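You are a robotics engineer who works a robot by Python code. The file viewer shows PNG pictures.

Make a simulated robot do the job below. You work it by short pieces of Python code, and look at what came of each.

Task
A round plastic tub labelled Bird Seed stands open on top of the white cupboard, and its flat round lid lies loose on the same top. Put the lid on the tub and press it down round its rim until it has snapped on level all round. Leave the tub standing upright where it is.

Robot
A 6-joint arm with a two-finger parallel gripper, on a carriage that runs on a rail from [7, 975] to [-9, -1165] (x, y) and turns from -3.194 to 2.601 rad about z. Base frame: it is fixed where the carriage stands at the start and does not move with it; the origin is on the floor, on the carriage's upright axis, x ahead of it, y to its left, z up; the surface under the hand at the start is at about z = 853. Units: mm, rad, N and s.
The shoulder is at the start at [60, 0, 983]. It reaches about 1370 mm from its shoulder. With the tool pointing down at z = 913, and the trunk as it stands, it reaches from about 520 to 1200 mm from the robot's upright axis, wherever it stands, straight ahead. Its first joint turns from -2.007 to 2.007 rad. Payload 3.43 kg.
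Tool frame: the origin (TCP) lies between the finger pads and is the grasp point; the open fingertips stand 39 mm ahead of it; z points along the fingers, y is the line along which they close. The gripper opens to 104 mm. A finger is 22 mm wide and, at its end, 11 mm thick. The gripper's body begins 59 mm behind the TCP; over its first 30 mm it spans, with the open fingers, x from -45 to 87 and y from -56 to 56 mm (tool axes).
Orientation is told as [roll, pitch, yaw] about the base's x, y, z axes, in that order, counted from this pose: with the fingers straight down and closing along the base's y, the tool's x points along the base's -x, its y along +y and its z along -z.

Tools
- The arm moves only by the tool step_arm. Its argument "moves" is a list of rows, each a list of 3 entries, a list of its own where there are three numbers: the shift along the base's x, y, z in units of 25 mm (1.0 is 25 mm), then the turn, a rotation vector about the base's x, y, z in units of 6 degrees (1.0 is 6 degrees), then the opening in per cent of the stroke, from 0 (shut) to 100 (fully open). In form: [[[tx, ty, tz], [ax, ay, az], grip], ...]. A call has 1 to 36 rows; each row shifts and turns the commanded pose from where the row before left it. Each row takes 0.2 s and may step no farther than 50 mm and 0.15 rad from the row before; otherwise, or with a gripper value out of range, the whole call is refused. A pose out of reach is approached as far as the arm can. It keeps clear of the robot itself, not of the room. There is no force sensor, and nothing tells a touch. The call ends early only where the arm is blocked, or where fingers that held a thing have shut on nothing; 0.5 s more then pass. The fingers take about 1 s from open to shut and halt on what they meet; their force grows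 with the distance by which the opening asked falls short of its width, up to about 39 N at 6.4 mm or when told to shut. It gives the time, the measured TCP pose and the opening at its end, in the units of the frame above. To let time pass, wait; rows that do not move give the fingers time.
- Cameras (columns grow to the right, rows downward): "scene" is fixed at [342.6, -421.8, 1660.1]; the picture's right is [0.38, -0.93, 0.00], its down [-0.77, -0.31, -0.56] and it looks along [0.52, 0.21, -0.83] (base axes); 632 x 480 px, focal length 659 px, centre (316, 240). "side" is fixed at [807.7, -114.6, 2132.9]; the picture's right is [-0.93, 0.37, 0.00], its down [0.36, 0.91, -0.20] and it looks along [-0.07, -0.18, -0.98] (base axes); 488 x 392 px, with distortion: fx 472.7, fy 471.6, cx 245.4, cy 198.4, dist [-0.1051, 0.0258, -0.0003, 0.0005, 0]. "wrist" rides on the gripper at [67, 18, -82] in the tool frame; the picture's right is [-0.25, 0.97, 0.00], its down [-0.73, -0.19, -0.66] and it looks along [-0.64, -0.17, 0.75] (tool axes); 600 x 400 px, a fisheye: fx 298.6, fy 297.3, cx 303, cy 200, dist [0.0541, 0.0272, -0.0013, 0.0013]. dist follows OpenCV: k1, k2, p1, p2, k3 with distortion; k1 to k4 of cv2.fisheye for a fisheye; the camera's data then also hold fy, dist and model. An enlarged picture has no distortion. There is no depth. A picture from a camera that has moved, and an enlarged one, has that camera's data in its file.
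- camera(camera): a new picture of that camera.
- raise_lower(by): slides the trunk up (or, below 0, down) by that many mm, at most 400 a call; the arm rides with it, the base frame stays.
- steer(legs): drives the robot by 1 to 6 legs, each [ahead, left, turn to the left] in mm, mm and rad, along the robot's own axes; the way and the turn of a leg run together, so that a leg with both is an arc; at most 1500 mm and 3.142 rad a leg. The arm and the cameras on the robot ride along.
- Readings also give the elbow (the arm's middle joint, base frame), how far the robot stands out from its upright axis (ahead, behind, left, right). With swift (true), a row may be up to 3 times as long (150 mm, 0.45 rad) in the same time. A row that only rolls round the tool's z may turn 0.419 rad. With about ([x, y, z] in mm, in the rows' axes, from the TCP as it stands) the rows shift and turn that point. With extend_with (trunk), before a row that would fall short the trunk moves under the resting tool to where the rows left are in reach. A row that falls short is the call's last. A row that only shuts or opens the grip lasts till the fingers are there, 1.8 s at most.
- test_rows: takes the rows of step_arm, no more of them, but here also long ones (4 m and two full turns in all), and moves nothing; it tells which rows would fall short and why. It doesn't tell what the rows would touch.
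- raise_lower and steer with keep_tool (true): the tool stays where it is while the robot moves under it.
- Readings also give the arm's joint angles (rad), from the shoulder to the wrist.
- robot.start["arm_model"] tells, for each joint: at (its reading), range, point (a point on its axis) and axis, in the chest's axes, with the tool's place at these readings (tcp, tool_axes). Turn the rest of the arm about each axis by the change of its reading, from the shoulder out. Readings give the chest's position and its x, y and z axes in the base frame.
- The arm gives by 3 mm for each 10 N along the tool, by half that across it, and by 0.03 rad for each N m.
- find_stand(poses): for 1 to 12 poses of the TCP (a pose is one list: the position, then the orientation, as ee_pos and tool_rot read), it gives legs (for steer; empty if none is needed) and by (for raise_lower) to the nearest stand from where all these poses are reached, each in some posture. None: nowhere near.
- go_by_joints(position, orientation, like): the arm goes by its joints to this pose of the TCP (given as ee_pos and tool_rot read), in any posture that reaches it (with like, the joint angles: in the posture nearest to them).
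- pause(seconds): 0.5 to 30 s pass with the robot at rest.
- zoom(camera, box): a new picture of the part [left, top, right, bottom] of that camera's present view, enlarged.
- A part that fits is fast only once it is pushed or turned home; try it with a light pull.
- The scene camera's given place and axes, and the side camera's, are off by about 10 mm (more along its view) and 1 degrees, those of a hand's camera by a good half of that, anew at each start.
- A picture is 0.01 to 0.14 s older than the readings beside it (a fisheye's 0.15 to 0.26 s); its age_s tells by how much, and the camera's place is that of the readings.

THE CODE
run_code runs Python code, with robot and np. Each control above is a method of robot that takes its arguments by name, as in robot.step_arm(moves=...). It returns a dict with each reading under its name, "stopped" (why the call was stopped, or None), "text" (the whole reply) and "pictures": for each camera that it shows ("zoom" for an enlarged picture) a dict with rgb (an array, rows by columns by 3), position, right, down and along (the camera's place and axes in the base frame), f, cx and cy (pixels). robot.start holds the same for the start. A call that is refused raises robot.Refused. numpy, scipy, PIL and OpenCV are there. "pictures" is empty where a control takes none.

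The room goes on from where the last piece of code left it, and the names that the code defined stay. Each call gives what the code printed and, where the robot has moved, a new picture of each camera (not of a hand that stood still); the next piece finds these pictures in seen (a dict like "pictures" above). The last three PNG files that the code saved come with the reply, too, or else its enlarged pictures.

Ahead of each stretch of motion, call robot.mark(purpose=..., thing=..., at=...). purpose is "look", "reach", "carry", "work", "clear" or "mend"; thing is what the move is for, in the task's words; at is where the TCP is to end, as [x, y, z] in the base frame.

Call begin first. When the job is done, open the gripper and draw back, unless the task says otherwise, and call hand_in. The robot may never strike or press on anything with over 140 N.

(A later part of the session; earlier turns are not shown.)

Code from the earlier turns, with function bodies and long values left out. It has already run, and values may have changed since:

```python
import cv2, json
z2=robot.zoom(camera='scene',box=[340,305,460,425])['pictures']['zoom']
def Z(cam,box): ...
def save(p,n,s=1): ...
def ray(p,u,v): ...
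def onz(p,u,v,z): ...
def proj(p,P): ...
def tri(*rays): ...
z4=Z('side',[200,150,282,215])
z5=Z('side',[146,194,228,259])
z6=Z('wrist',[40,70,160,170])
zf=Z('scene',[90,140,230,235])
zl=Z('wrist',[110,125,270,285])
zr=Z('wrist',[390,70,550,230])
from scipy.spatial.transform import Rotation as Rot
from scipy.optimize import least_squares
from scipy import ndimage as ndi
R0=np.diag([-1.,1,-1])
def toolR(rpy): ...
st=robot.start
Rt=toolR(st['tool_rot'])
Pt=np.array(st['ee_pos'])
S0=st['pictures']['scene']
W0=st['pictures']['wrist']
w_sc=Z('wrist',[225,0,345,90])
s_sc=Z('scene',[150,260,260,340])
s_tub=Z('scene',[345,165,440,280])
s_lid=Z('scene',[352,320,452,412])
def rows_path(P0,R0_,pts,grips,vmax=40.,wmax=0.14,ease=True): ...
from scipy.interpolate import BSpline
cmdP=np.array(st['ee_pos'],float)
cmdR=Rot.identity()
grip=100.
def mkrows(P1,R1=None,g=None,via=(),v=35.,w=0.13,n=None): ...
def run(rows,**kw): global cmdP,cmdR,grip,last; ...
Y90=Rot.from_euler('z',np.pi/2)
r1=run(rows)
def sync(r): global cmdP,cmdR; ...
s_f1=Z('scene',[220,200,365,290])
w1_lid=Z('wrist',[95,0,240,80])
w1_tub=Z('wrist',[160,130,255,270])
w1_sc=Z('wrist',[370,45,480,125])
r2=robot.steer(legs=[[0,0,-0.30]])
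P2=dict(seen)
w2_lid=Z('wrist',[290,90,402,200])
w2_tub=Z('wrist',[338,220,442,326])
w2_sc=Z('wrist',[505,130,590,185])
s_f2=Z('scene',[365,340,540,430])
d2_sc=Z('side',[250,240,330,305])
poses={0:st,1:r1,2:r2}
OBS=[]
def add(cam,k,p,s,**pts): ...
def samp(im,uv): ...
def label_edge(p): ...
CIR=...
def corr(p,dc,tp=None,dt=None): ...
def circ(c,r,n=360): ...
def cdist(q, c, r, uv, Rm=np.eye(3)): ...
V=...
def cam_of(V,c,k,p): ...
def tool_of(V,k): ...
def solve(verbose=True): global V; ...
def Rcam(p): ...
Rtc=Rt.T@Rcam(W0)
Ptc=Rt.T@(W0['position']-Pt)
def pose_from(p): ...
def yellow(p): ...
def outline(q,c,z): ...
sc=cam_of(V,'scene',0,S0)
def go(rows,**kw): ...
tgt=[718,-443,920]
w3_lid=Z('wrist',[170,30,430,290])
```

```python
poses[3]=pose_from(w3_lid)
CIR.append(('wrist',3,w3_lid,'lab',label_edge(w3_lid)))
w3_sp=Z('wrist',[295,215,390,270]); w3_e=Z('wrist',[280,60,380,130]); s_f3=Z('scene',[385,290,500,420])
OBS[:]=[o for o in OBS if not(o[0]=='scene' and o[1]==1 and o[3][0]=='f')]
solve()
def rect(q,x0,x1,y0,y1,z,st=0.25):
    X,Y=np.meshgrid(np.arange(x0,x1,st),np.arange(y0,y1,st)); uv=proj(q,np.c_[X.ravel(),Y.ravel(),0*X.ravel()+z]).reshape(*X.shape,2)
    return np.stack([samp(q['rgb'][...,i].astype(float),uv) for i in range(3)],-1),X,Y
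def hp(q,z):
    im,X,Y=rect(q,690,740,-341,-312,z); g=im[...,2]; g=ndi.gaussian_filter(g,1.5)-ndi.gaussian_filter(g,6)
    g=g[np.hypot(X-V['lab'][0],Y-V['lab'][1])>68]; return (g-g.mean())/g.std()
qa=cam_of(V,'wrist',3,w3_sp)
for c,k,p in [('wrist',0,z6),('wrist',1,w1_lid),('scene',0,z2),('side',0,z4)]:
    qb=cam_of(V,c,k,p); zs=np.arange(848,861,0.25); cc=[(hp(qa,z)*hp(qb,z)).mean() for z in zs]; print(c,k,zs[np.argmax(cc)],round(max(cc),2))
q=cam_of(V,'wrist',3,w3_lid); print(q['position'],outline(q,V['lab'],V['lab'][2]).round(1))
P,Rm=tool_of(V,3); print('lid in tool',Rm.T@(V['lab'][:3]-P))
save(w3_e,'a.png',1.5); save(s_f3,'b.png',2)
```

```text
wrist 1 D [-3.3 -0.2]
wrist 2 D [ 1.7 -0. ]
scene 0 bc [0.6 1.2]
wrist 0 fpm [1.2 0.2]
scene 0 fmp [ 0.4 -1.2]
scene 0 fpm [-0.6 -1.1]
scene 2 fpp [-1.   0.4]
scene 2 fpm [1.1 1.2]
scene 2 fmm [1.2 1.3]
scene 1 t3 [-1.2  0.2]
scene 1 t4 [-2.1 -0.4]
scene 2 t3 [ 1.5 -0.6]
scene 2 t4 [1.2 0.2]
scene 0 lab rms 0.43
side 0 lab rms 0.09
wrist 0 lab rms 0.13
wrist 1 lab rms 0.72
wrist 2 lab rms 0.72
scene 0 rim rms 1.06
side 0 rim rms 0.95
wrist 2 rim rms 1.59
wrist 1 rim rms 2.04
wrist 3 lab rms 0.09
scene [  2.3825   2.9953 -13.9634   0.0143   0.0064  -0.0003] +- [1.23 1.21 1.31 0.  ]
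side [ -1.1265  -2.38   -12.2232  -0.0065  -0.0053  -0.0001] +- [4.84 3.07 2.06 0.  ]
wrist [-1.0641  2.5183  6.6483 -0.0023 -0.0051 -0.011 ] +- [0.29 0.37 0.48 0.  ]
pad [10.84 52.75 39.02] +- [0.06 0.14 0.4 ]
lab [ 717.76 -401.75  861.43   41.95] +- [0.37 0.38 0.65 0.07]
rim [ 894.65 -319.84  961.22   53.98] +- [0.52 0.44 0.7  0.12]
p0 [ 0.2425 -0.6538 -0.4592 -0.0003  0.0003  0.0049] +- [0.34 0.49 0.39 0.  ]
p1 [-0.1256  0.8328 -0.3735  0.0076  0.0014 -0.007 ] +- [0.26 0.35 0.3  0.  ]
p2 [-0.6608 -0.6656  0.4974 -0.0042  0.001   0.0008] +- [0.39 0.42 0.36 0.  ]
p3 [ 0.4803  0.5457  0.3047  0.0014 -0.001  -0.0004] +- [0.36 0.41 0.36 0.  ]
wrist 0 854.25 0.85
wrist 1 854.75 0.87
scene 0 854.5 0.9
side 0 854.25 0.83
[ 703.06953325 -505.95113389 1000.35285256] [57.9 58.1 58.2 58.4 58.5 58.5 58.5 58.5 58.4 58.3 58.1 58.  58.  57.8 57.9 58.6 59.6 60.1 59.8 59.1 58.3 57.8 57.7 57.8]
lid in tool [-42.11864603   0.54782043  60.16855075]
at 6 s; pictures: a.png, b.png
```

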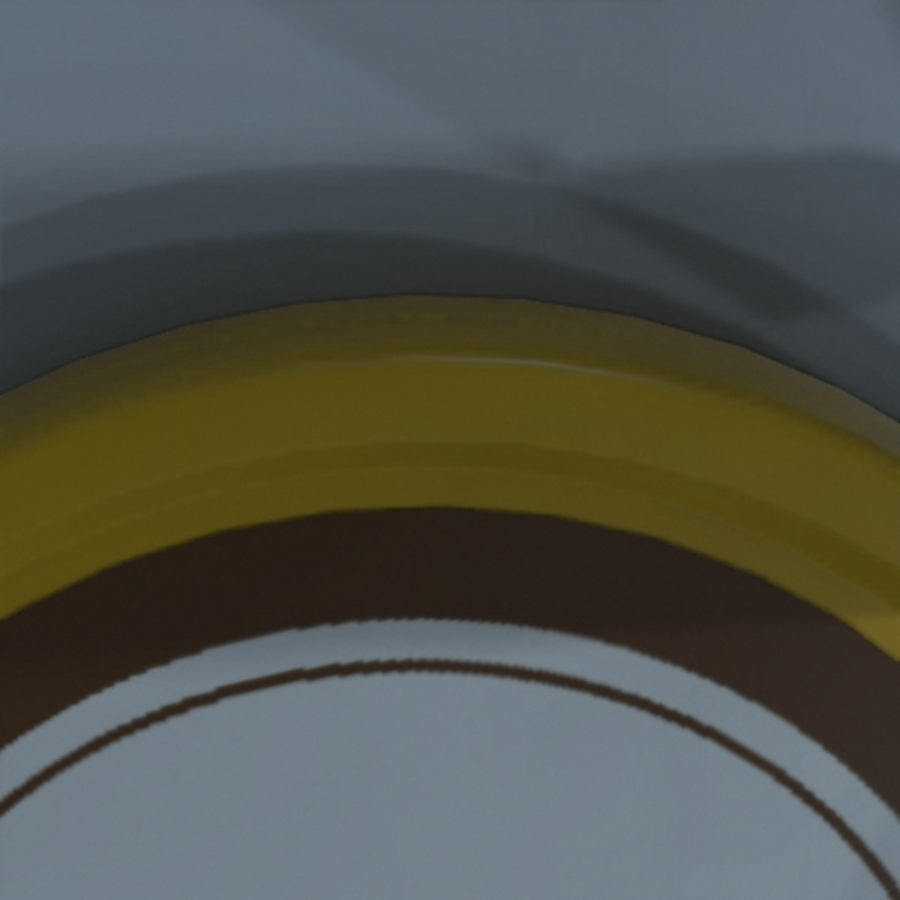

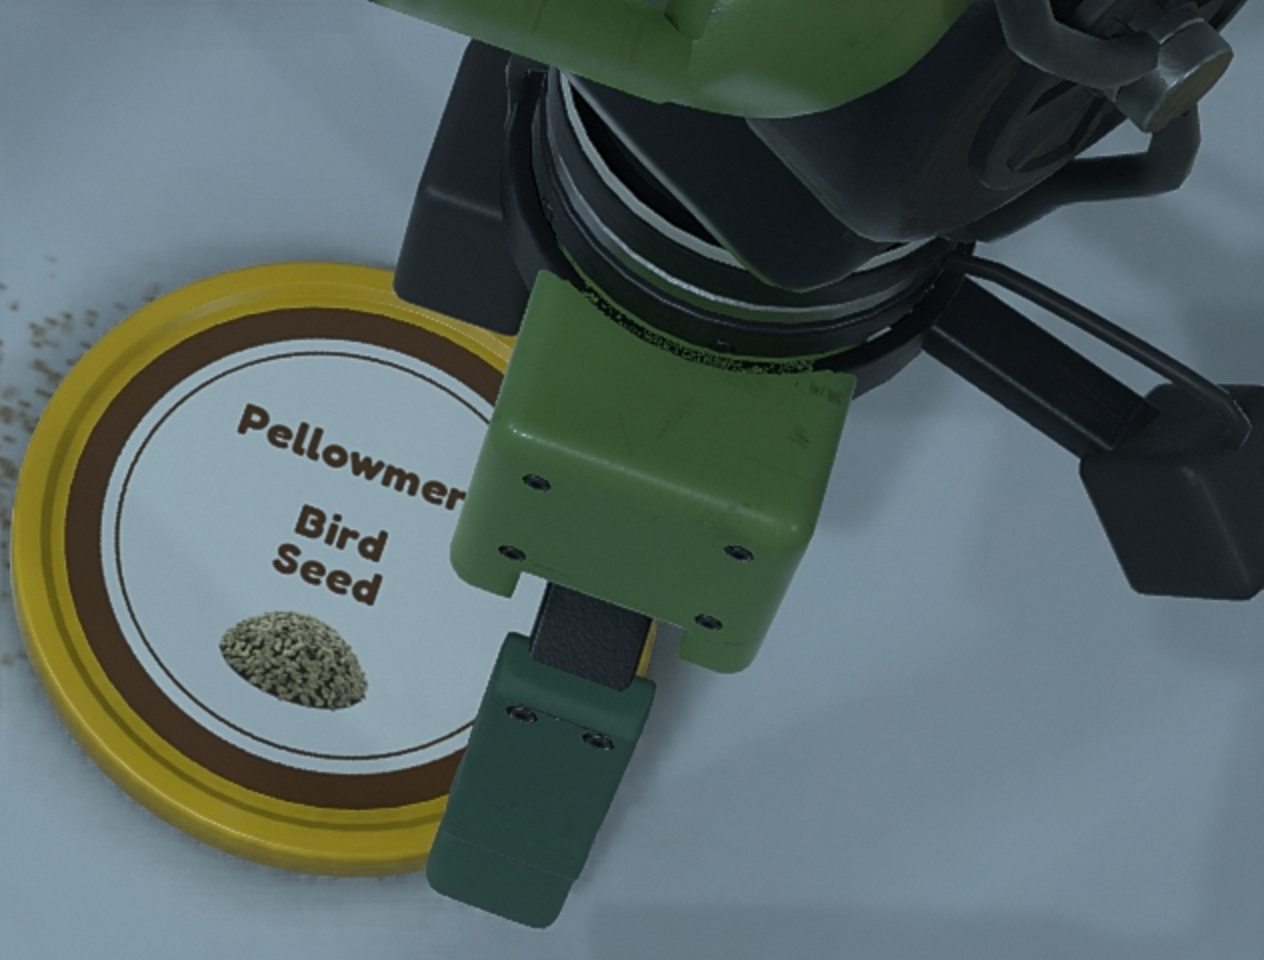

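```python
tgt=cmdP+[-0.5,8.5,-27.2]
robot.mark(purpose='reach',thing='lid',at=list(map(float,tgt)))
d=[(-0.5,0,-8),(0,0,-10),(0,0.5,-6),(0,2,-2.7),(0,3,-0.5),(0,3,0),(0,0,0)]
rows=[[[a/25,b/25,c/25],[0,0,0],100] for a,b,c in d]+[[[0,0,0],[0,0,0],96]]
r4=go(rows)
def wcam(p):
    # corrected wrist camera in the tool frame
    q=dict(p); q['position']=Ptc; q['right'],q['down'],q['along']=Rtc.T
    return corr(q,V['wrist'])
def fit_lid(q,c0,up=1):
    uv=label_edge(q)
    f=lambda x:cdist(q,x[:3],V['lab'][3],uv,Rot.from_rotvec([x[3],x[4],0]).as_matrix())
    s=least_squares(f,[*c0,0,0],x_scale='jac'); return s.x,np.sqrt((s.fun**2).mean())
def lid_in_tool():
    p=Z('wrist',[170,40,450,320]); x,e=fit_lid(wcam(p),[-36,0,33]); print('lid in tool',x[:3].round(2),'tilt deg',np.degrees(x[3:]).round(2),'rms',round(e,2),pose_from(p)); return p,x
w4,L4=lid_in_tool(); save(w4,'a.png',1.5); save(Z('scene',[350,310,470,420]),'b.png',2)
```

```text
t 7.6 cmd [ 717.5 -434.5  892.8] ee [717.0, -435.1, 892.3] [0.001, 0.0, 1.572] grip 100.0 stopped None
lid in tool [-37.19   2.1   25.15] tilt deg [-0.61  4.31] rms 0.0 {'ee_pos': array([ 717.4466492, -434.9592217,  893.300108 ]), 'tool_rot': array([ 0.00186411, -0.0012312 ,  1.57201132])}
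at 8 s; pictures: scene, wrist, side, a.png, b.png
```

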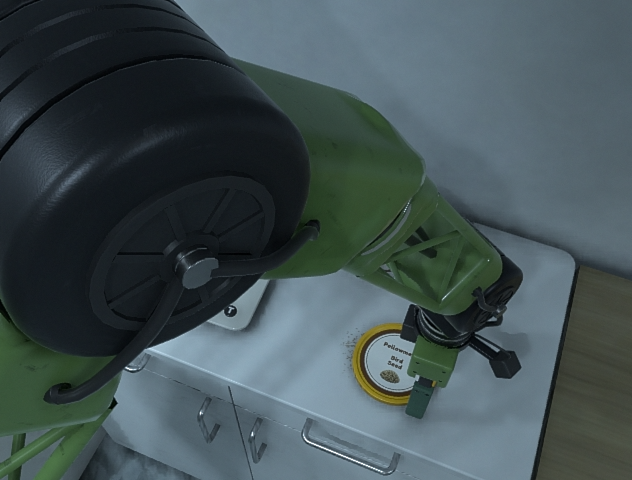

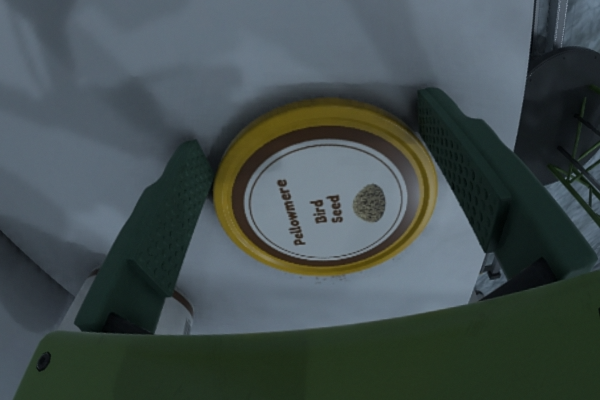

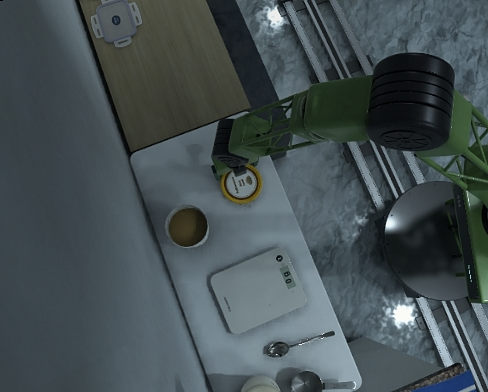

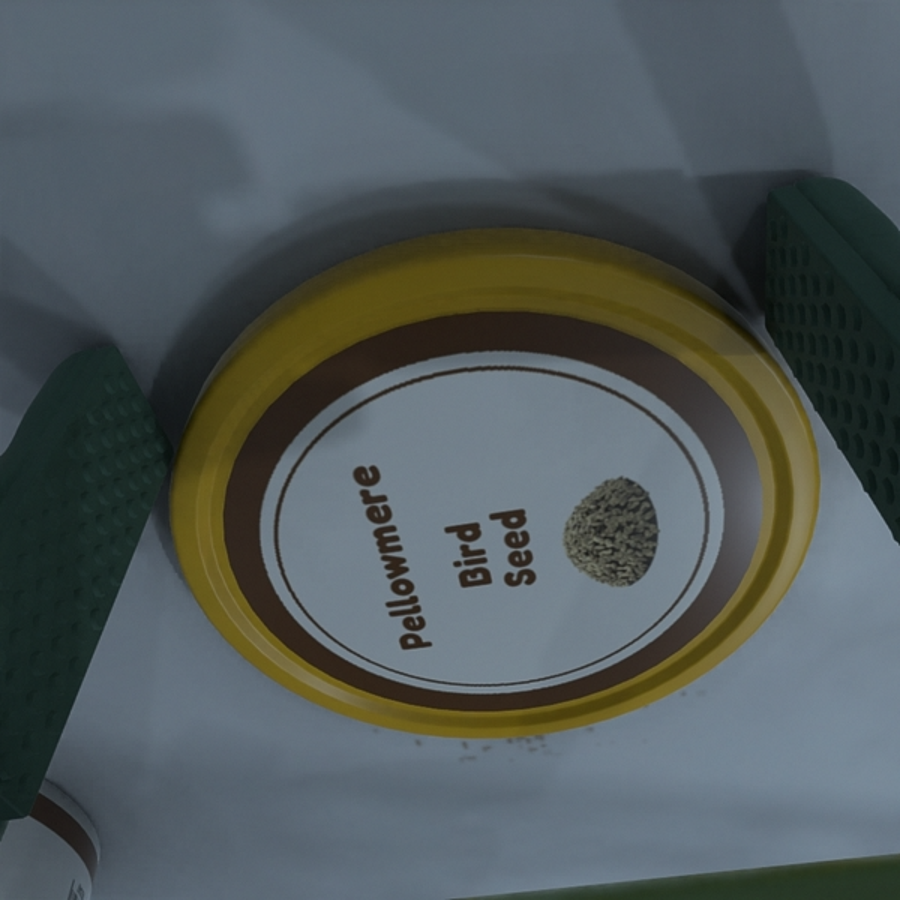

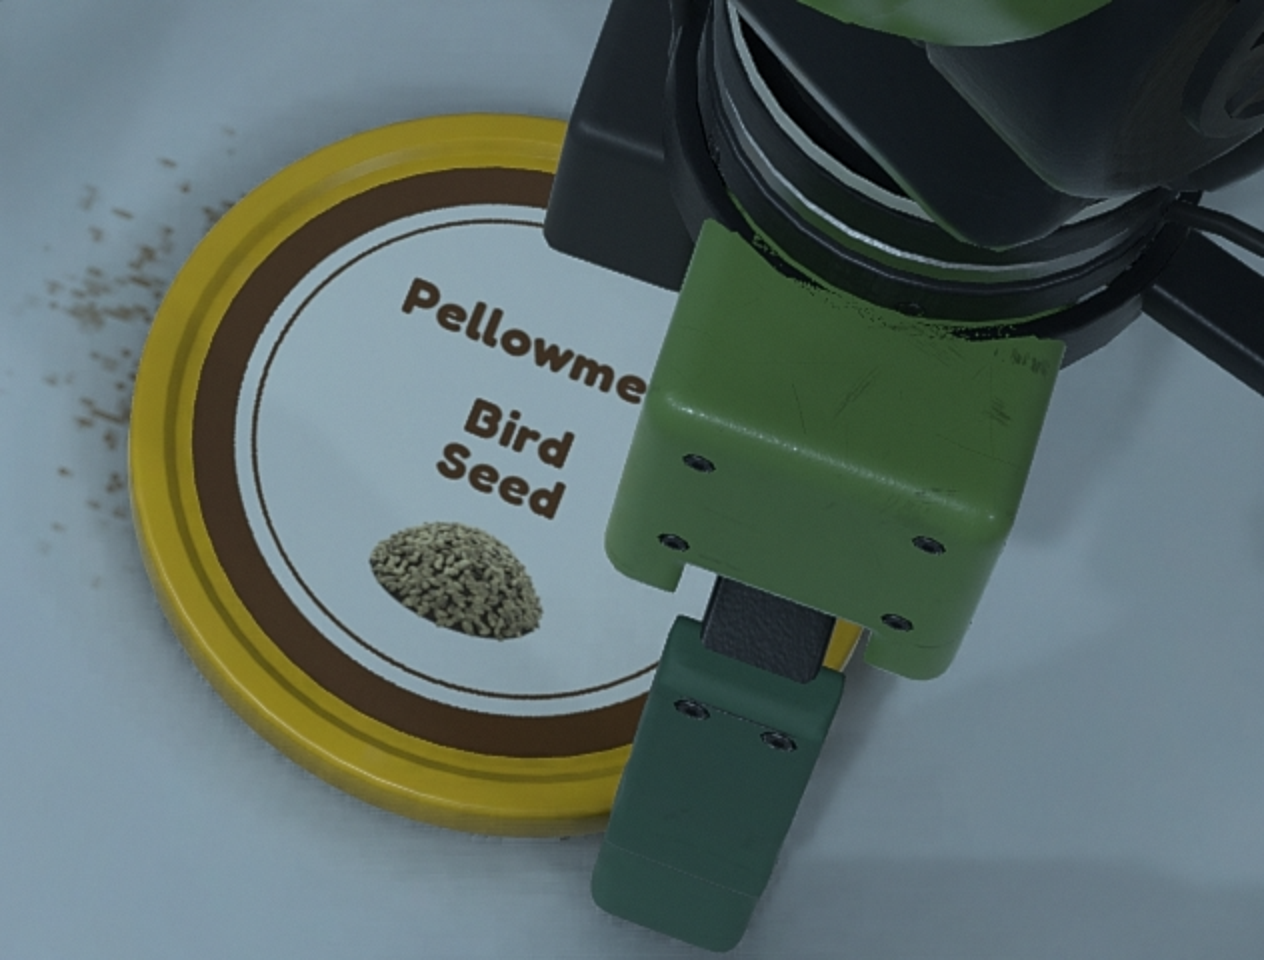

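```python
def edge_pts(q,c,r,Rm=np.eye(3),w=1.8,sign=-1,ch=2,n=72,minq=0.35):
    im=ndi.gaussian_filter(q['rgb'][...,ch].astype(float),0.8) if ch!='y' else yellow(q); H,Wd=im.shape; out=[];sg=[]
    rr=np.arange(r-w,r+w,0.03)
    for a in np.linspace(0,2*np.pi,n,endpoint=False):
        uv=proj(q,np.array(c)+np.outer(rr,Rm@[np.cos(a),np.sin(a),0]))
        if uv.min()<1 or uv[:,0].max()>Wd-1 or uv[:,1].max()>H-1: continue
        g=sign*ndi.gaussian_filter1d(samp(im,uv),5,order=1); i=np.argmax(g); out.append(uv[i]); sg.append(g[i])
    sg=np.array(sg); return np.array(out)[sg>minq*np.percentile(sg,75)]
def fit_lab(q,c0,z=None,tilt=False,w=4):
    x=np.array([*c0[:3],0,0],float) if len(c0)<5 else np.array(c0,float)
    if z is not None: x[2]=z
    free=[0,1]+([] if z is not None else [2])+([3,4] if tilt else [])
    for ww in (w,w,1.2,0.8):
        uv=edge_pts(q,x[:3],V['lab'][3],Rot.from_rotvec([x[3],x[4],0]).as_matrix(),w=ww)
        def f(y):
            xx=x.copy(); xx[free]=y; return cdist(q,xx[:3],V['lab'][3],uv,Rot.from_rotvec([xx[3],xx[4],0]).as_matrix())
        s=least_squares(f,x[free],x_scale='jac',loss='soft_l1',f_scale=0.5); x[free]=s.x
    print('lab',x[:3].round(2),'tilt',np.degrees(x[3:]).round(2),'n',len(uv),'med',np.median(np.abs(s.fun)).round(2))
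    return x
fit_lab(wcam(w4),[-41,0,32]); fit_lab(wcam(w4),[-41,0,32],tilt=True)
fit_lab(wcam(w3_lid),[-42,0,60],tilt=True)
a=Z('wrist',[180,135,250,205]); b=Z('wrist',[385,95,455,165]); save(a,'a.png',1.5); save(b,'b.png',1.5)
```

```text
lab [-42.34  -0.28  31.93] tilt [0. 0.] n 72 med 0.08
lab [-42.36  -0.27  31.95] tilt [ 0.09 -0.01] n 72 med 0.07
lab [-42.26   0.48  60.48] tilt [0.   0.04] n 72 med 0.06
at 8 s; pictures: a.png, b.png
```

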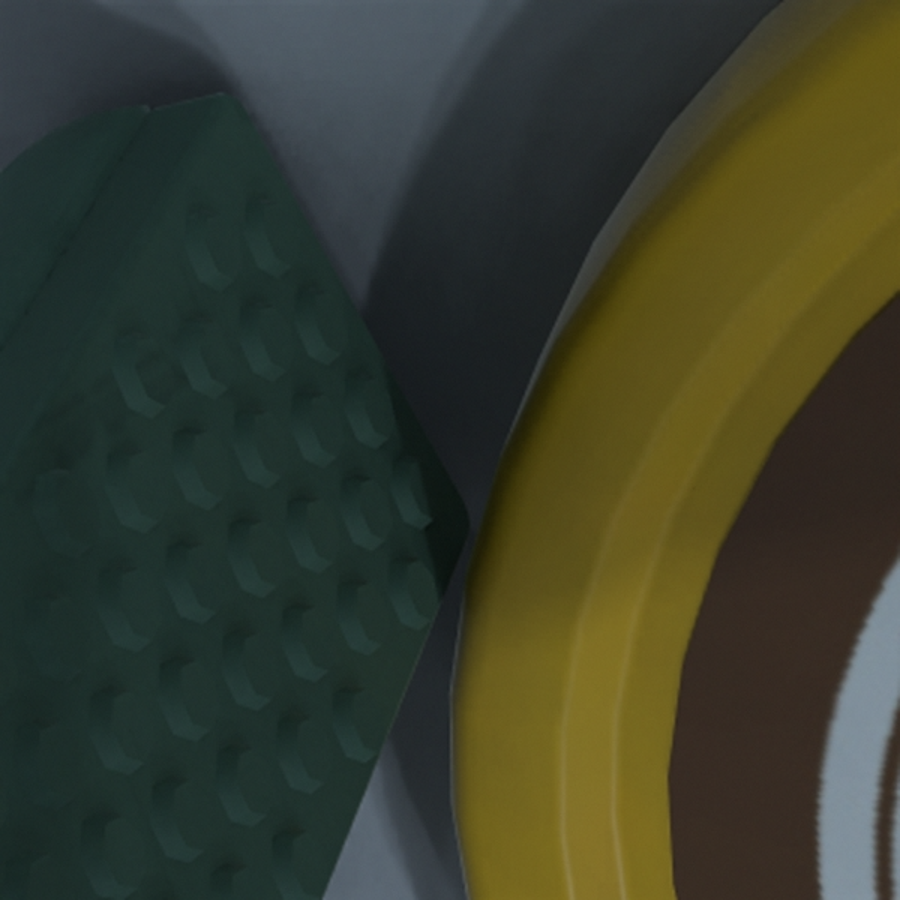

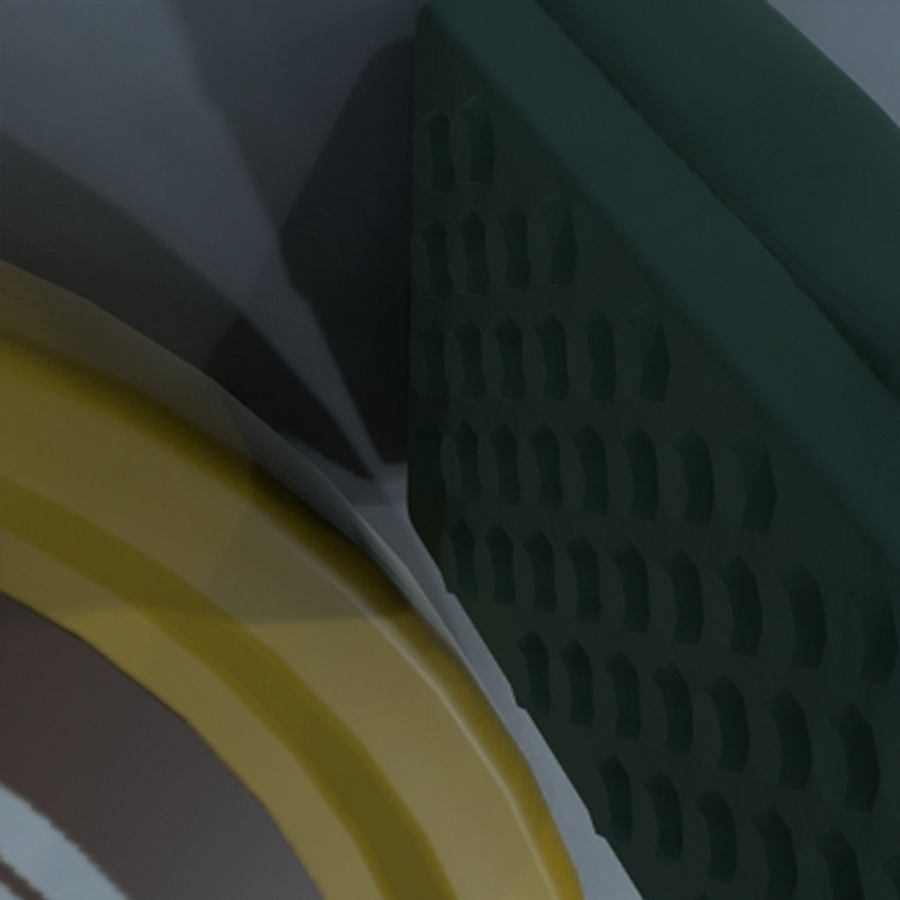

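```python
sc=cam_of(V,'scene',0,S0); sd=cam_of(V,'side',0,z4)
print('edge',[onz(sd,u/2,v/2,z).round(1) for u,v,z in[(790,0,854.3),(802,0,851),(964,420,854.3),(975,418,851)]])
def Hor(az,pitch=0.): # pitch>0: fingers point downward
    return Rot.from_euler('z',az)*Rot.from_euler('y',-np.pi/2+pitch)*Y90
def longrows(seq):
    P=cmdP.copy(); Rr=cmdR; out=[]
    for p,r in seq:
        out.append([list(map(float,(np.array(p)-P)/25)),list(map(float,(r*Rr.inv()).as_rotvec()/np.radians(6))),40]); P=np.array(p,float); Rr=r
    return out
for yl in (-393,-440):
  for az in (0.3,0,-0.3,-0.6):
    dv=np.array([np.cos(az),np.sin(az),0]); c=np.array([640,yl,858.3]); ct=np.array([894.6,-320,968])
    g=c-dv*(57.8-10+39); pre=g-dv*30; pl=ct-dv*(57.8+39)
    e=list(map(float,Hor(az).as_euler('xyz')))
    print(yl,az,robot.find_stand(poses=[list(map(float,p))+e for p in(pre,g,g+[0,0,130],pl)])['text'].replace('\n',' '))
    print('    ',robot.test_rows(moves=longrows([(pre+[0,0,90],Hor(az,0.5)),(pre,Hor(az)),(g,Hor(az)),(pl,Hor(az))]))['text'])
print(r4['text'])
```

```text
edge [array([ 615.9, -459.1,  854.3]), array([ 612.7, -458.9,  851. ]), array([ 616.3, -348.7,  854.3]), array([ 613.2, -348.8,  851. ])]
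-393 0.3 legs: [[0.0, 0.0, -0.524]] by: 0.0
     would fall short: row 1, 2, 3, 4 (row 1: joint 6 at its end (1 is at the shoulder); short by 140.0 mm and 0.803 rad; another posture of the arm reaches the last pose; with extend_with the robot looks for a place from which the rows are in reach)
-393 0 legs: [[7.7, -25.3, 0.0], [0.0, 0.0, -0.262]] by: 200.0
     would fall short: row 1, 2, 3, 4 (row 1: joint 6 at its end (1 is at the shoulder); short by 145.0 mm and 0.75 rad; another posture of the arm reaches the last pose; with extend_with the robot looks for a place from which the rows are in reach)
-393 -0.3 legs: None by: None
     would fall short: row 1, 2, 3, 4 (row 1: joint 6 at its end (1 is at the shoulder); short by 145.0 mm and 0.785 rad; another posture of the arm reaches the last pose; with extend_with the robot looks for a place from which the rows are in reach)
-393 -0.6 legs: [[-48.4, 160.0, 0.0], [0.0, 0.0, -0.262]] by: 0.0
     would fall short: row 1, 2, 3, 4 (row 1: joint 6 at its end (1 is at the shoulder); short by 143.0 mm and 0.82 rad; another posture of the arm reaches the last pose; with extend_with the robot looks for a place from which the rows are in reach)
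-440 0.3 legs: [[0.0, 0.0, -0.524]] by: 0.0
     would fall short: row 1, 2, 3, 4 (row 1: the arm would meet the robot's body; short by 148.0 mm and 0.82 rad; another posture of the arm reaches the last pose; with extend_with the robot looks for a place from which the rows are in reach)
-440 0 legs: [[0.0, 0.0, -0.524]] by: 0.0
     would fall short: row 1, 2, 3, 4 (row 1: joint 6 at its end (1 is at the shoulder); short by 141.0 mm and 0.75 rad; another posture of the arm reaches the last pose; with extend_with the robot looks for a place from which the rows are in reach)
-440 -0.3 legs: None by: None
     would fall short: row 1, 2, 3, 4 (row 1: joint 6 at its end (1 is at the shoulder); short by 137.0 mm and 0.768 rad; another posture of the arm reaches the last pose; with extend_with the robot looks for a place from which the rows are in reach)
-440 -0.6 legs: [[-31.5, 104.0, 0.0], [0.0, 0.0, -0.262]] by: 0.0
     would fall short: row 1, 2, 3, 4 (row 1: joint 6 at its end (1 is at the shoulder); short by 129.0 mm and 0.82 rad; another posture of the arm reaches the last pose; with extend_with the robot looks for a place from which the rows are in reach)
t: 7.6
ee_pos: [717.0, -435.1, 892.3]
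tool_rot: [0.001, 0.0, 1.572]
grip_width: 100.0
joint angles: [0.262, 0.724, 0.0, 1.845, 0.0, 0.571, -2.135]
elbow: [474.0, -280.1, 1469.0]
joints allow a turn about the tool's z of: [5.061, -0.873]
trunk travel left (down, up): [-598.0, 392.0]
robot x, y, heading: [0.9, -2.1, -0.303]
stands out: [883.0, 478.0, 1192.0, 1374.0]
chest position: [-0.8, 0.2, 983.5]
chest axes: [[0.9548, -0.2971, 0.0], [0.2971, 0.9548, 0.0], [0.0, 0.0, 1.0]]
at 8 s; pictures: scene, wrist, side
```

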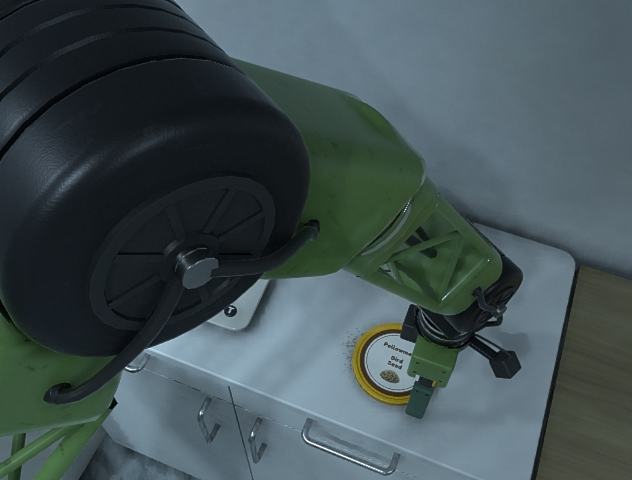

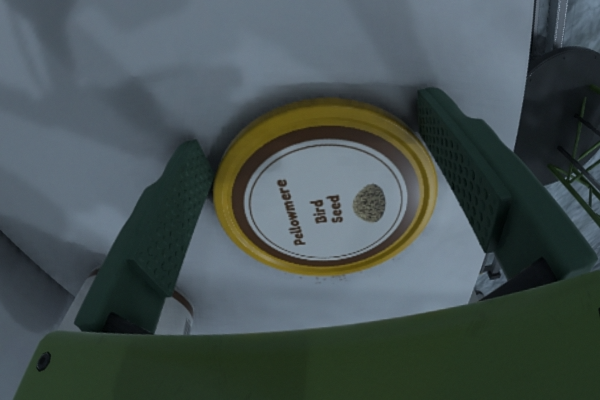

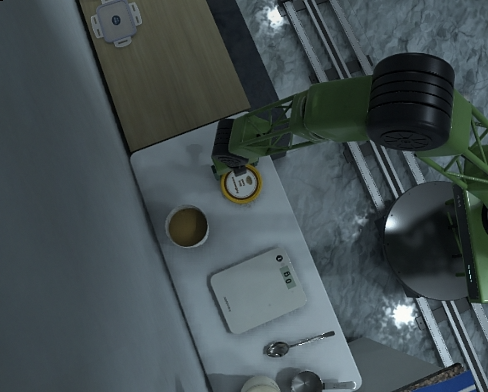

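```python
am=st['arm_model']; pt=np.array(am['point']); La=np.linalg.norm(pt[3]-pt[1]); Lb=np.linalg.norm(pt[5]-pt[3]); Lw=214.4
a0=np.arctan2(np.hypot(*(pt[3]-pt[1])[:2]),(pt[3]-pt[1])[2]); b0=np.arctan2(np.hypot(*(pt[5]-pt[3])[:2]),(pt[5]-pt[3])[2])
o2=a0-am['at'][1]; o3=b0-a0-am['at'][3]
def ik(P,Rr,cy=0,hd=-0.301,cz=983.5,prev=None):
    Hh=Rot.from_euler('z',hd).as_matrix(); Rm=Hh.T@Rr.as_matrix()@R0; p=Hh.T@(np.array(P)-[-1,cy,cz]); w=p-Lw*Rm[:,2]-[60,0,0]
    j1=-np.arctan2(w[1],w[0]); d=np.linalg.norm(w); th=np.arctan2(np.hypot(*w[:2]),w[2])
    j2=th-np.arccos((La**2+d*d-Lb**2)/(2*La*d))-o2; j3=np.pi-np.arccos((La**2+Lb**2-d*d)/(2*La*Lb))-o3
    F=(Rot.from_euler('z',-j1)*Rot.from_euler('y',j2+j3)).as_matrix(); M=F.T@Rm
    j5=np.arccos(np.clip(M[2,2],-1,1)); j4=np.arctan2(M[1,2],M[0,2]); j6=np.arctan2(M[2,1],-M[2,0])
    wr=lambda a:(a+np.pi)%(2*np.pi)-np.pi
    if abs(j4)>np.pi/2: j4,j5,j6=wr(j4+np.pi),-j5,wr(j6+np.pi)
    return np.array([j1,j2,j3,j4,j5,j6])
print(ik(r4['ee_pos'],Y90).round(3),La,Lb,o2,o3)
for cy,hd,yl,az in[(0,-.82,-440,0),(0,-.82,-393,0.2),(150,-.75,-393,-.2),(200,-.8,-393,-.3),(250,-.8,-393,-.4),(250,-.85,-393,0)]:
    dv=np.array([np.cos(az),np.sin(az),0]); c=np.array([640,yl,858.3]); ct=np.array([894.6,-320,968]); g=c-dv*(57.8-10+39)
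    print(cy,hd,yl,az)
    for p,r in[(g-dv*30,Hor(az)),(g+[0,0,130],Hor(az)),(ct-dv*97,Hor(az)),(ct+[0,0,39],Y90)]: print('   ',ik(p,r,cy,hd).round(2))
w2=cam_of(V,'wrist',2,{**P2['wrist'],**{k:w2_lid[k] for k in('position','right','down','along')}})
print('handle',tri(ray(sc,307,441),ray(w2,415,44)),tri(ray(sc,388,473),ray(w2,324,36)))
```

```text
[ 0.262  0.727  1.842  0.     0.572 -2.134] 691.5821498564 462.40711499716355 0.06706765734716785 -0.16760106220057303
0 -0.82 -440 0
    [ 0.15  1.03  2.51 -1.01 -1.79 -1.91]
    [ 0.1   0.76  2.51 -0.93 -1.65 -1.68]
    [-0.35  0.81  2.26 -0.47 -1.51 -1.54]
    [-0.51  0.74  1.47 -0.    0.93 -1.88]
0 -0.82 -393 0.2
    [ 0.16  1.02  2.47 -1.21 -1.7  -1.9 ]
    [ 0.11  0.76  2.48 -1.13 -1.61 -1.66]
    [-0.27  0.82  2.18 -0.76 -1.47 -1.48]
    [-0.51  0.74  1.47 -0.    0.93 -1.88]
150 -0.75 -393 -0.2
    [ 0.26  1.01  2.44 -0.84 -1.78 -1.8 ]
    [ 0.22  0.76  2.42 -0.77 -1.6  -1.6 ]
    [-0.16  0.83  2.15 -0.4  -1.43 -1.51]
    [-0.28  0.82  1.3   0.    1.03 -2.04]
200 -0.8 -393 -0.3
    [ 0.21  1.    2.4  -0.73 -1.77 -1.74]
    [ 0.18  0.77  2.38 -0.68 -1.57 -1.57]
    [-0.19  0.84  2.11 -0.31 -1.39 -1.51]
    [-0.29  0.86  1.21  0.    1.07 -2.08]
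250 -0.8 -393 -0.4
    [ 0.21  1.    2.35 -0.62 -1.74 -1.69]
    [ 0.18  0.77  2.33 -0.58 -1.54 -1.55]
    [-0.18  0.85  2.07 -0.23 -1.35 -1.52]
    [-0.25  0.9   1.12  0.    1.13 -2.12]
250 -0.85 -393 0
    [ 0.3   1.    2.13 -1.15 -1.57 -1.56]
    [ 0.26  0.8   2.13 -1.11 -1.48 -1.39]
    [-0.08  0.88  1.93 -0.8  -1.33 -1.33]
    [-0.3   0.9   1.12  0.    1.13 -2.12]
handle (array([ 604.74123203, -311.34922411,  765.79427814]), [np.float64(0.3698841708521332), np.float64(0.3698841708518877)]) (array([ 609.06353648, -429.29174367,  753.11515781]), [np.float64(0.9343867784228176), np.float64(0.9343867784228748)])
at 8 s; pictures: none, as the robot has not moved
```

```python
def chain(segs):
    """rows for several segments in one call"""
    global cmdP,cmdR,grip
    s=(cmdP.copy(),cmdR,grip); rows=[]
    for sg in segs:
        rows+=mkrows(**sg); cmdP=np.array(sg['P1'],float); cmdR=sg.get('R1',cmdR); grip=sg.get('g',grip)
    cmdP,cmdR,grip=s; return rows
T6=Rot.from_euler('y',np.radians(6))*Y90
off=T6.as_matrix()@R0@np.array([0,-52,39.])
A=np.array([782,-392.7,858.2])-off; B=np.array([703,-392.7,858.2])-off
print(A,B)
robot.mark(purpose='reach',thing='lid',at=list(map(float,A)))
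up=np.array([773,-434,866.])-off
r5=go(chain([dict(P1=up,R1=T6,g=100,n=2),dict(P1=A,via=[A+[1,0,14]],v=14)]))
w5=Z('wrist',[150,10,450,310]); x=fit_lab(wcam(w5),[0,7,40,0.105,0],tilt=True,w=4) if False else None
save(w5,'a.png',1.5)
```

```text
[ 734.36147151 -392.7         902.42183401] [ 655.36147151 -392.7         902.42183401]
t 9.5 cmd [ 734.4 -392.7  902.4] ee [734.3, -393.6, 901.7] [0.098, 0.001, 1.572] grip 104.1 stopped None
at 9 s; pictures: scene, wrist, side, a.png
```

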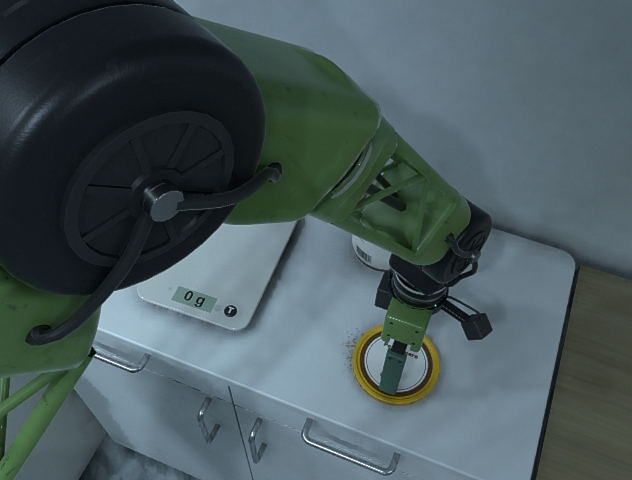

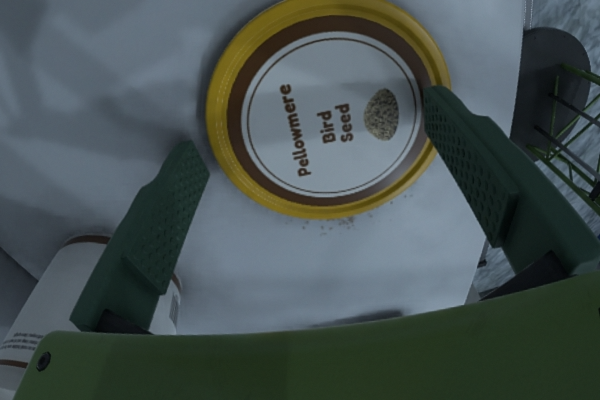

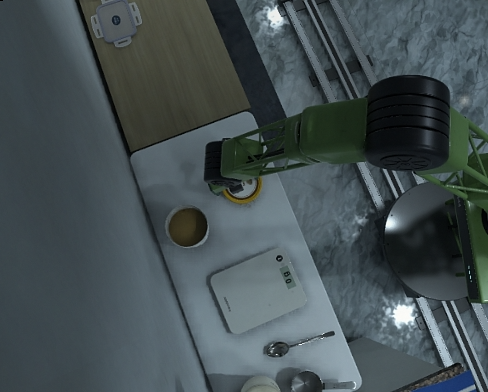

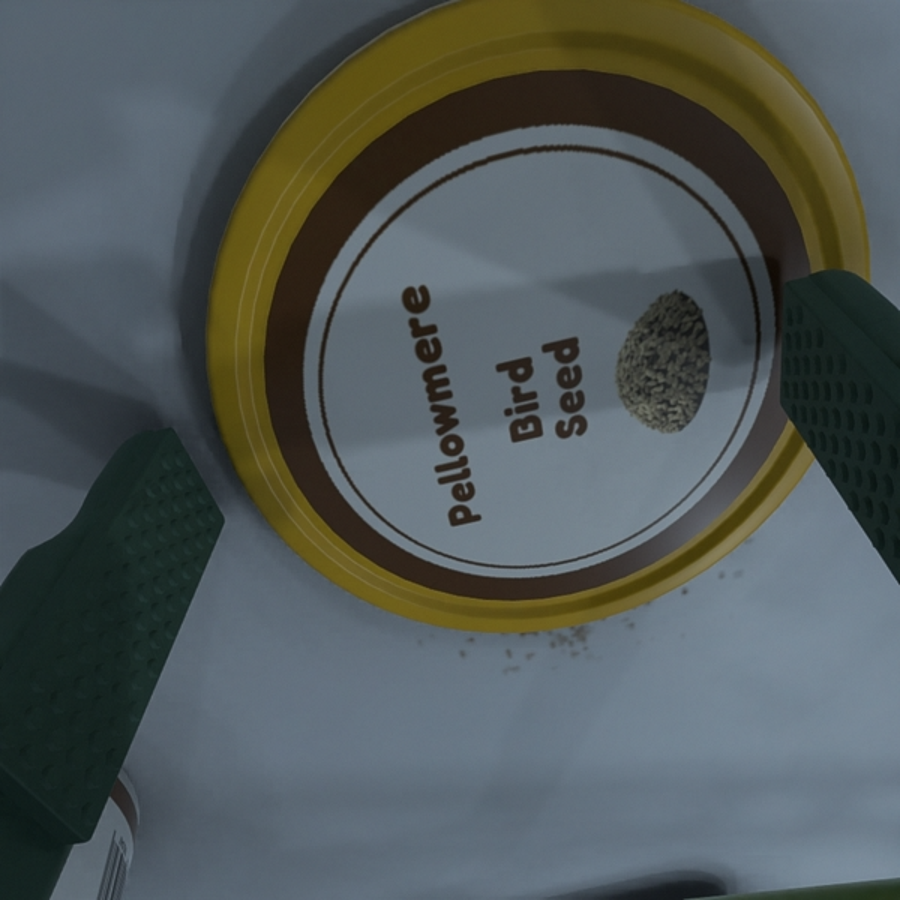

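```python
robot.mark(purpose='work',thing='lid',at=list(map(float,B)))
r6=go(mkrows(B,v=11))
def WC(p): return corr(p,V['wrist'])
w6=Z('wrist',[150,10,450,310]); L6=fit_lab(WC(w6),[645,-393,861.4],tilt=True,w=5)
save(w6,'a.png',1.5)
```

```text
t 11.7 cmd [ 655.4 -392.7  902.4] ee [656.8, -393.8, 902.3] [0.098, 0.001, 1.573] grip 104.1 stopped None
lab [ 645.15 -390.29  861.92] tilt [-0.03  0.02] n 72 med 0.08
at 12 s; pictures: scene, wrist, side, a.png
```

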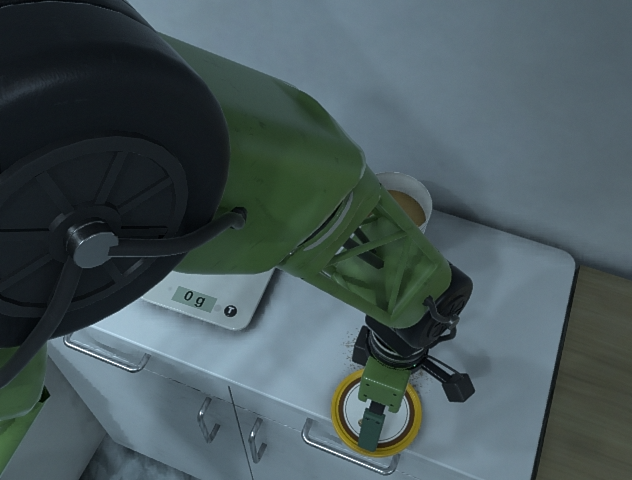

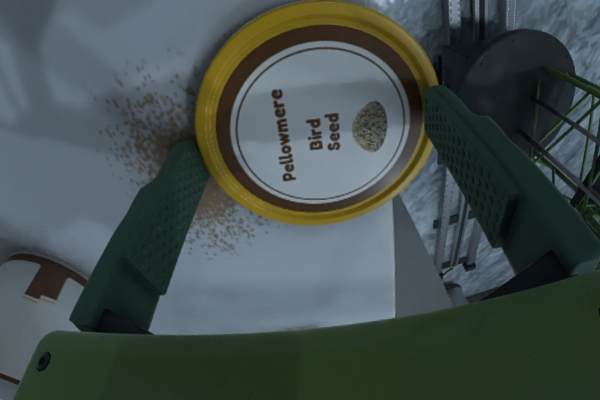

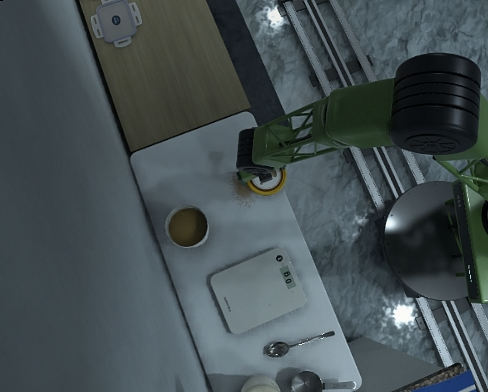

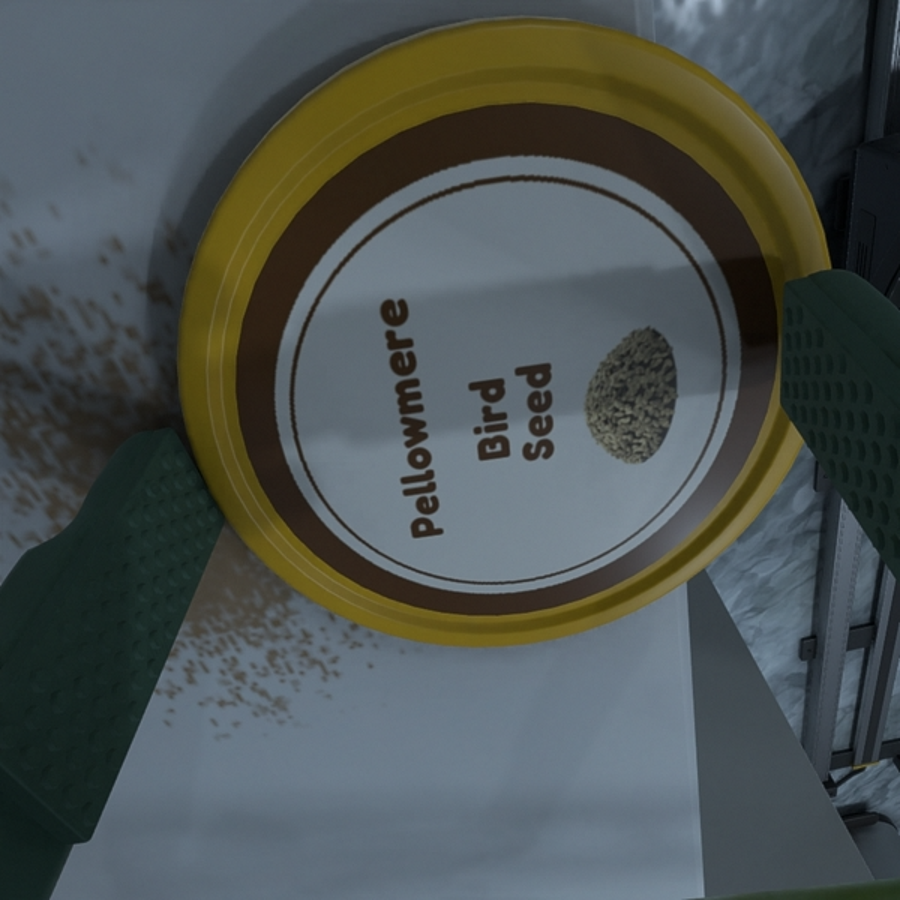

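```python
AZ=-0.2; dv=np.array([np.cos(AZ),np.sin(AZ),0]); lidc=np.array([645.2,-390.3,858.5])
pre=lidc-dv*(57.8+39+18)
robot.mark(purpose='reach',thing='lid',at=list(map(float,pre)))
r7=go(mkrows(cmdP+[-15,0,55],Y90,via=[cmdP+[5,0,25]],v=22))
h=-0.301-0.52
r8=robot.steer(legs=[[0,0,-0.52],[150*(0.0075*np.cos(h)+np.sin(h)),150*(np.cos(h)-0.0075*np.sin(h)),0]],keep_tool=True)
print(r8['text'])
```

```text
t 13.0 cmd [ 640.4 -392.7  957.4] ee [639.5, -392.6, 956.4] [-0.003, 0.005, 1.574] grip 104.1 stopped None
t: 21.1
ee_pos: [639.2, -394.1, 956.7]
tool_rot: [-0.001, 0.003, 1.574]
grip_width: 104.1
joint angles: [-0.129, 0.653, 0.0, 1.82, -0.003, 0.665, -2.267]
elbow: [391.0, -190.6, 1502.7]
trunk travel left (down, up): [-598.0, 392.0]
robot x, y, heading: [1.2, 150.0, -0.824]
stands out: [1219.0, 862.0, 820.0, 1155.0]
chest position: [2.0, 150.3, 983.5]
chest axes: [[0.6786, -0.7345, 0.0], [0.7345, 0.6786, -0.0001], [0.0001, 0.0, 1.0]]
at 21 s; pictures: scene, wrist, side
```

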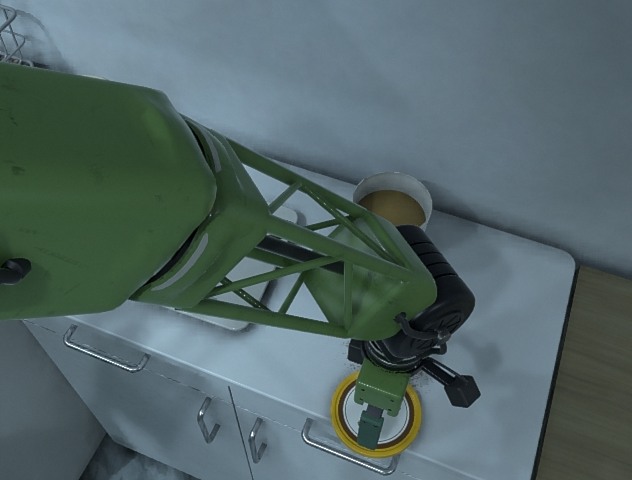

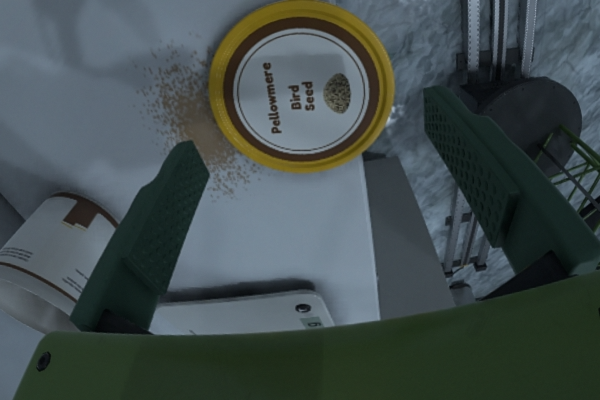

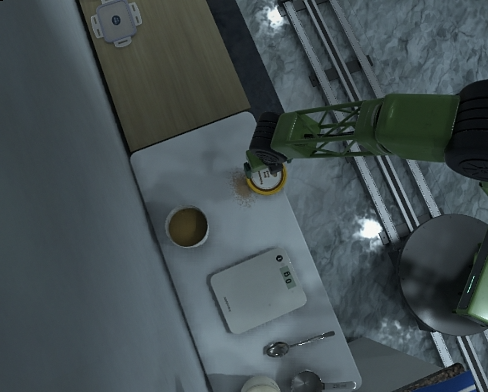

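```python
w8=Z('wrist',[190,0,410,190]); sync(pose_from(w8)); print(cmdP,cmdR.as_euler('xyz'))
L8=fit_lab(WC(w8),[645,-390,861.4],tilt=True)
CP=np.array(r8['chest position']); HD=np.arctan2(-0.7345,0.6786)
def fk(j):
    Rz=Rot.from_euler('z',-j[0]); a=j[1]+o2; b=a+j[2]+o3
    w=Rz.apply([La*np.sin(a)+Lb*np.sin(b),0,La*np.cos(a)+Lb*np.cos(b)])+[60,0,0]
    Rm=Rz*Rot.from_euler('y',j[1]+j[2])*Rot.from_euler('ZYZ',j[3:6]); Hh=Rot.from_euler('z',HD)
    return CP+Hh.apply(w+Lw*Rm.as_matrix()[:,2]),Rot.from_matrix((Hh*Rm).as_matrix()@R0)
def IK(P,Rr): return ik(np.array(P)-[CP[0]+1,0,0],Rr,CP[1],HD,CP[2])
def wrist_path(P1,R1,via,n,g1,gs=(0,1),ws=(0,1)):
    j0=IK(cmdP,cmdR); j1=IK(P1,R1); C=np.array([cmdP,*via,P1],float); k=len(C)-1; Bz=BSpline([0]*(k+1)+[1]*(k+1),C,k)
    wt=np.ones(n); wt[0]=wt[-1]=0.5; f=np.cumsum(wt)/wt.sum(); j=j0.copy(); P,Rr=cmdP,cmdR; rows=[]; log=[]
    for s in f:
        j[3:]=j0[3:]+(j1-j0)[3:]*np.clip((s-ws[0])/(ws[1]-ws[0]),0,1)
        j[:3]=least_squares(lambda x:fk(np.r_[x,j[3:]])[0]-Bz(s),j[:3]).x
        p,r=fk(j); g=float(grip if s<gs[0] else g1)
        rows.append([list(map(float,(p-P)/25)),list(map(float,(r*Rr.inv()).as_rotvec()/np.radians(6))),g]); 
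        log.append(np.r_[p,p+39*(r.as_matrix()@R0)[:,2],j,np.linalg.norm(p-P),(r*Rr.inv()).magnitude()]); P,Rr=p,r
    return rows,np.array(log)
rows,log=wrist_path(pre,Hor(AZ),[(520,-372,950)],15,32)
print(log.round(2)); print(robot.test_rows(moves=rows)['text'])
```

```text
[ 639.58439789 -393.64926539  956.66765835] [0.00211064 0.00363441 1.57264227]
lab [ 644.28 -389.72  861.08] tilt [-0.06  0.04] n 72 med 0.07
[[ 631.21 -392.12  956.08  632.48 -394.18  917.16   -0.13    0.64    1.87   -0.04    0.58   -2.25    8.53    0.06]
 [ 615.48 -389.21  954.27  619.69 -394.66  915.88   -0.12    0.6     1.96   -0.09    0.41   -2.21   16.1     0.12]
 [ 601.09 -386.46  951.58  608.53 -394.68  914.19   -0.11    0.58    2.05   -0.15    0.23   -2.18   14.89    0.11]
 [ 588.06 -383.9   948.03  598.92 -394.2   912.02   -0.1     0.57    2.13   -0.21    0.06   -2.15   13.75    0.11]
 [ 576.37 -381.5   943.62  590.77 -393.22  909.32   -0.08    0.56    2.2    -0.27   -0.12   -2.11   12.72    0.11]
 [ 566.04 -379.28  938.34  583.99 -391.81  906.06   -0.05    0.57    2.26   -0.33   -0.3    -2.08   11.82    0.11]
 [ 557.05 -377.24  932.19  578.5  -390.03  902.23   -0.02    0.58    2.32   -0.38   -0.47   -2.05   11.08    0.11]
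 [ 549.42 -375.37  925.18  574.23 -387.98  897.86    0.01    0.61    2.37   -0.44   -0.65   -2.01   10.53    0.11]
 [ 543.13 -373.68  917.3   571.11 -385.77  892.97    0.05    0.65    2.41   -0.5    -0.82   -1.98   10.22    0.12]
 [ 538.2  -372.16  908.56  569.08 -383.49  887.6     0.08    0.7     2.44   -0.56   -1.     -1.94   10.15    0.13]
 [ 534.61 -370.82  898.95  568.05 -381.28  881.81    0.11    0.75    2.46   -0.62   -1.17   -1.91   10.34    0.13]
 [ 532.37 -369.65  888.47  567.93 -379.22  875.62    0.14    0.82    2.47   -0.67   -1.35   -1.88   10.77    0.14]
 [ 531.49 -368.66  877.13  568.62 -377.41  869.06    0.16    0.89    2.47   -0.73   -1.52   -1.84   11.42    0.15]
 [ 531.95 -367.84  864.93  570.01 -375.89  862.12    0.17    0.97    2.45   -0.79   -1.7    -1.81   12.24    0.16]
 [ 532.69 -367.49  858.5   570.91 -375.24  858.5     0.17    1.01    2.44   -0.82   -1.78   -1.79    6.48    0.08]]
every row is in reach
at 21 s; pictures: scene, wrist, side, 096_zoom.png
```

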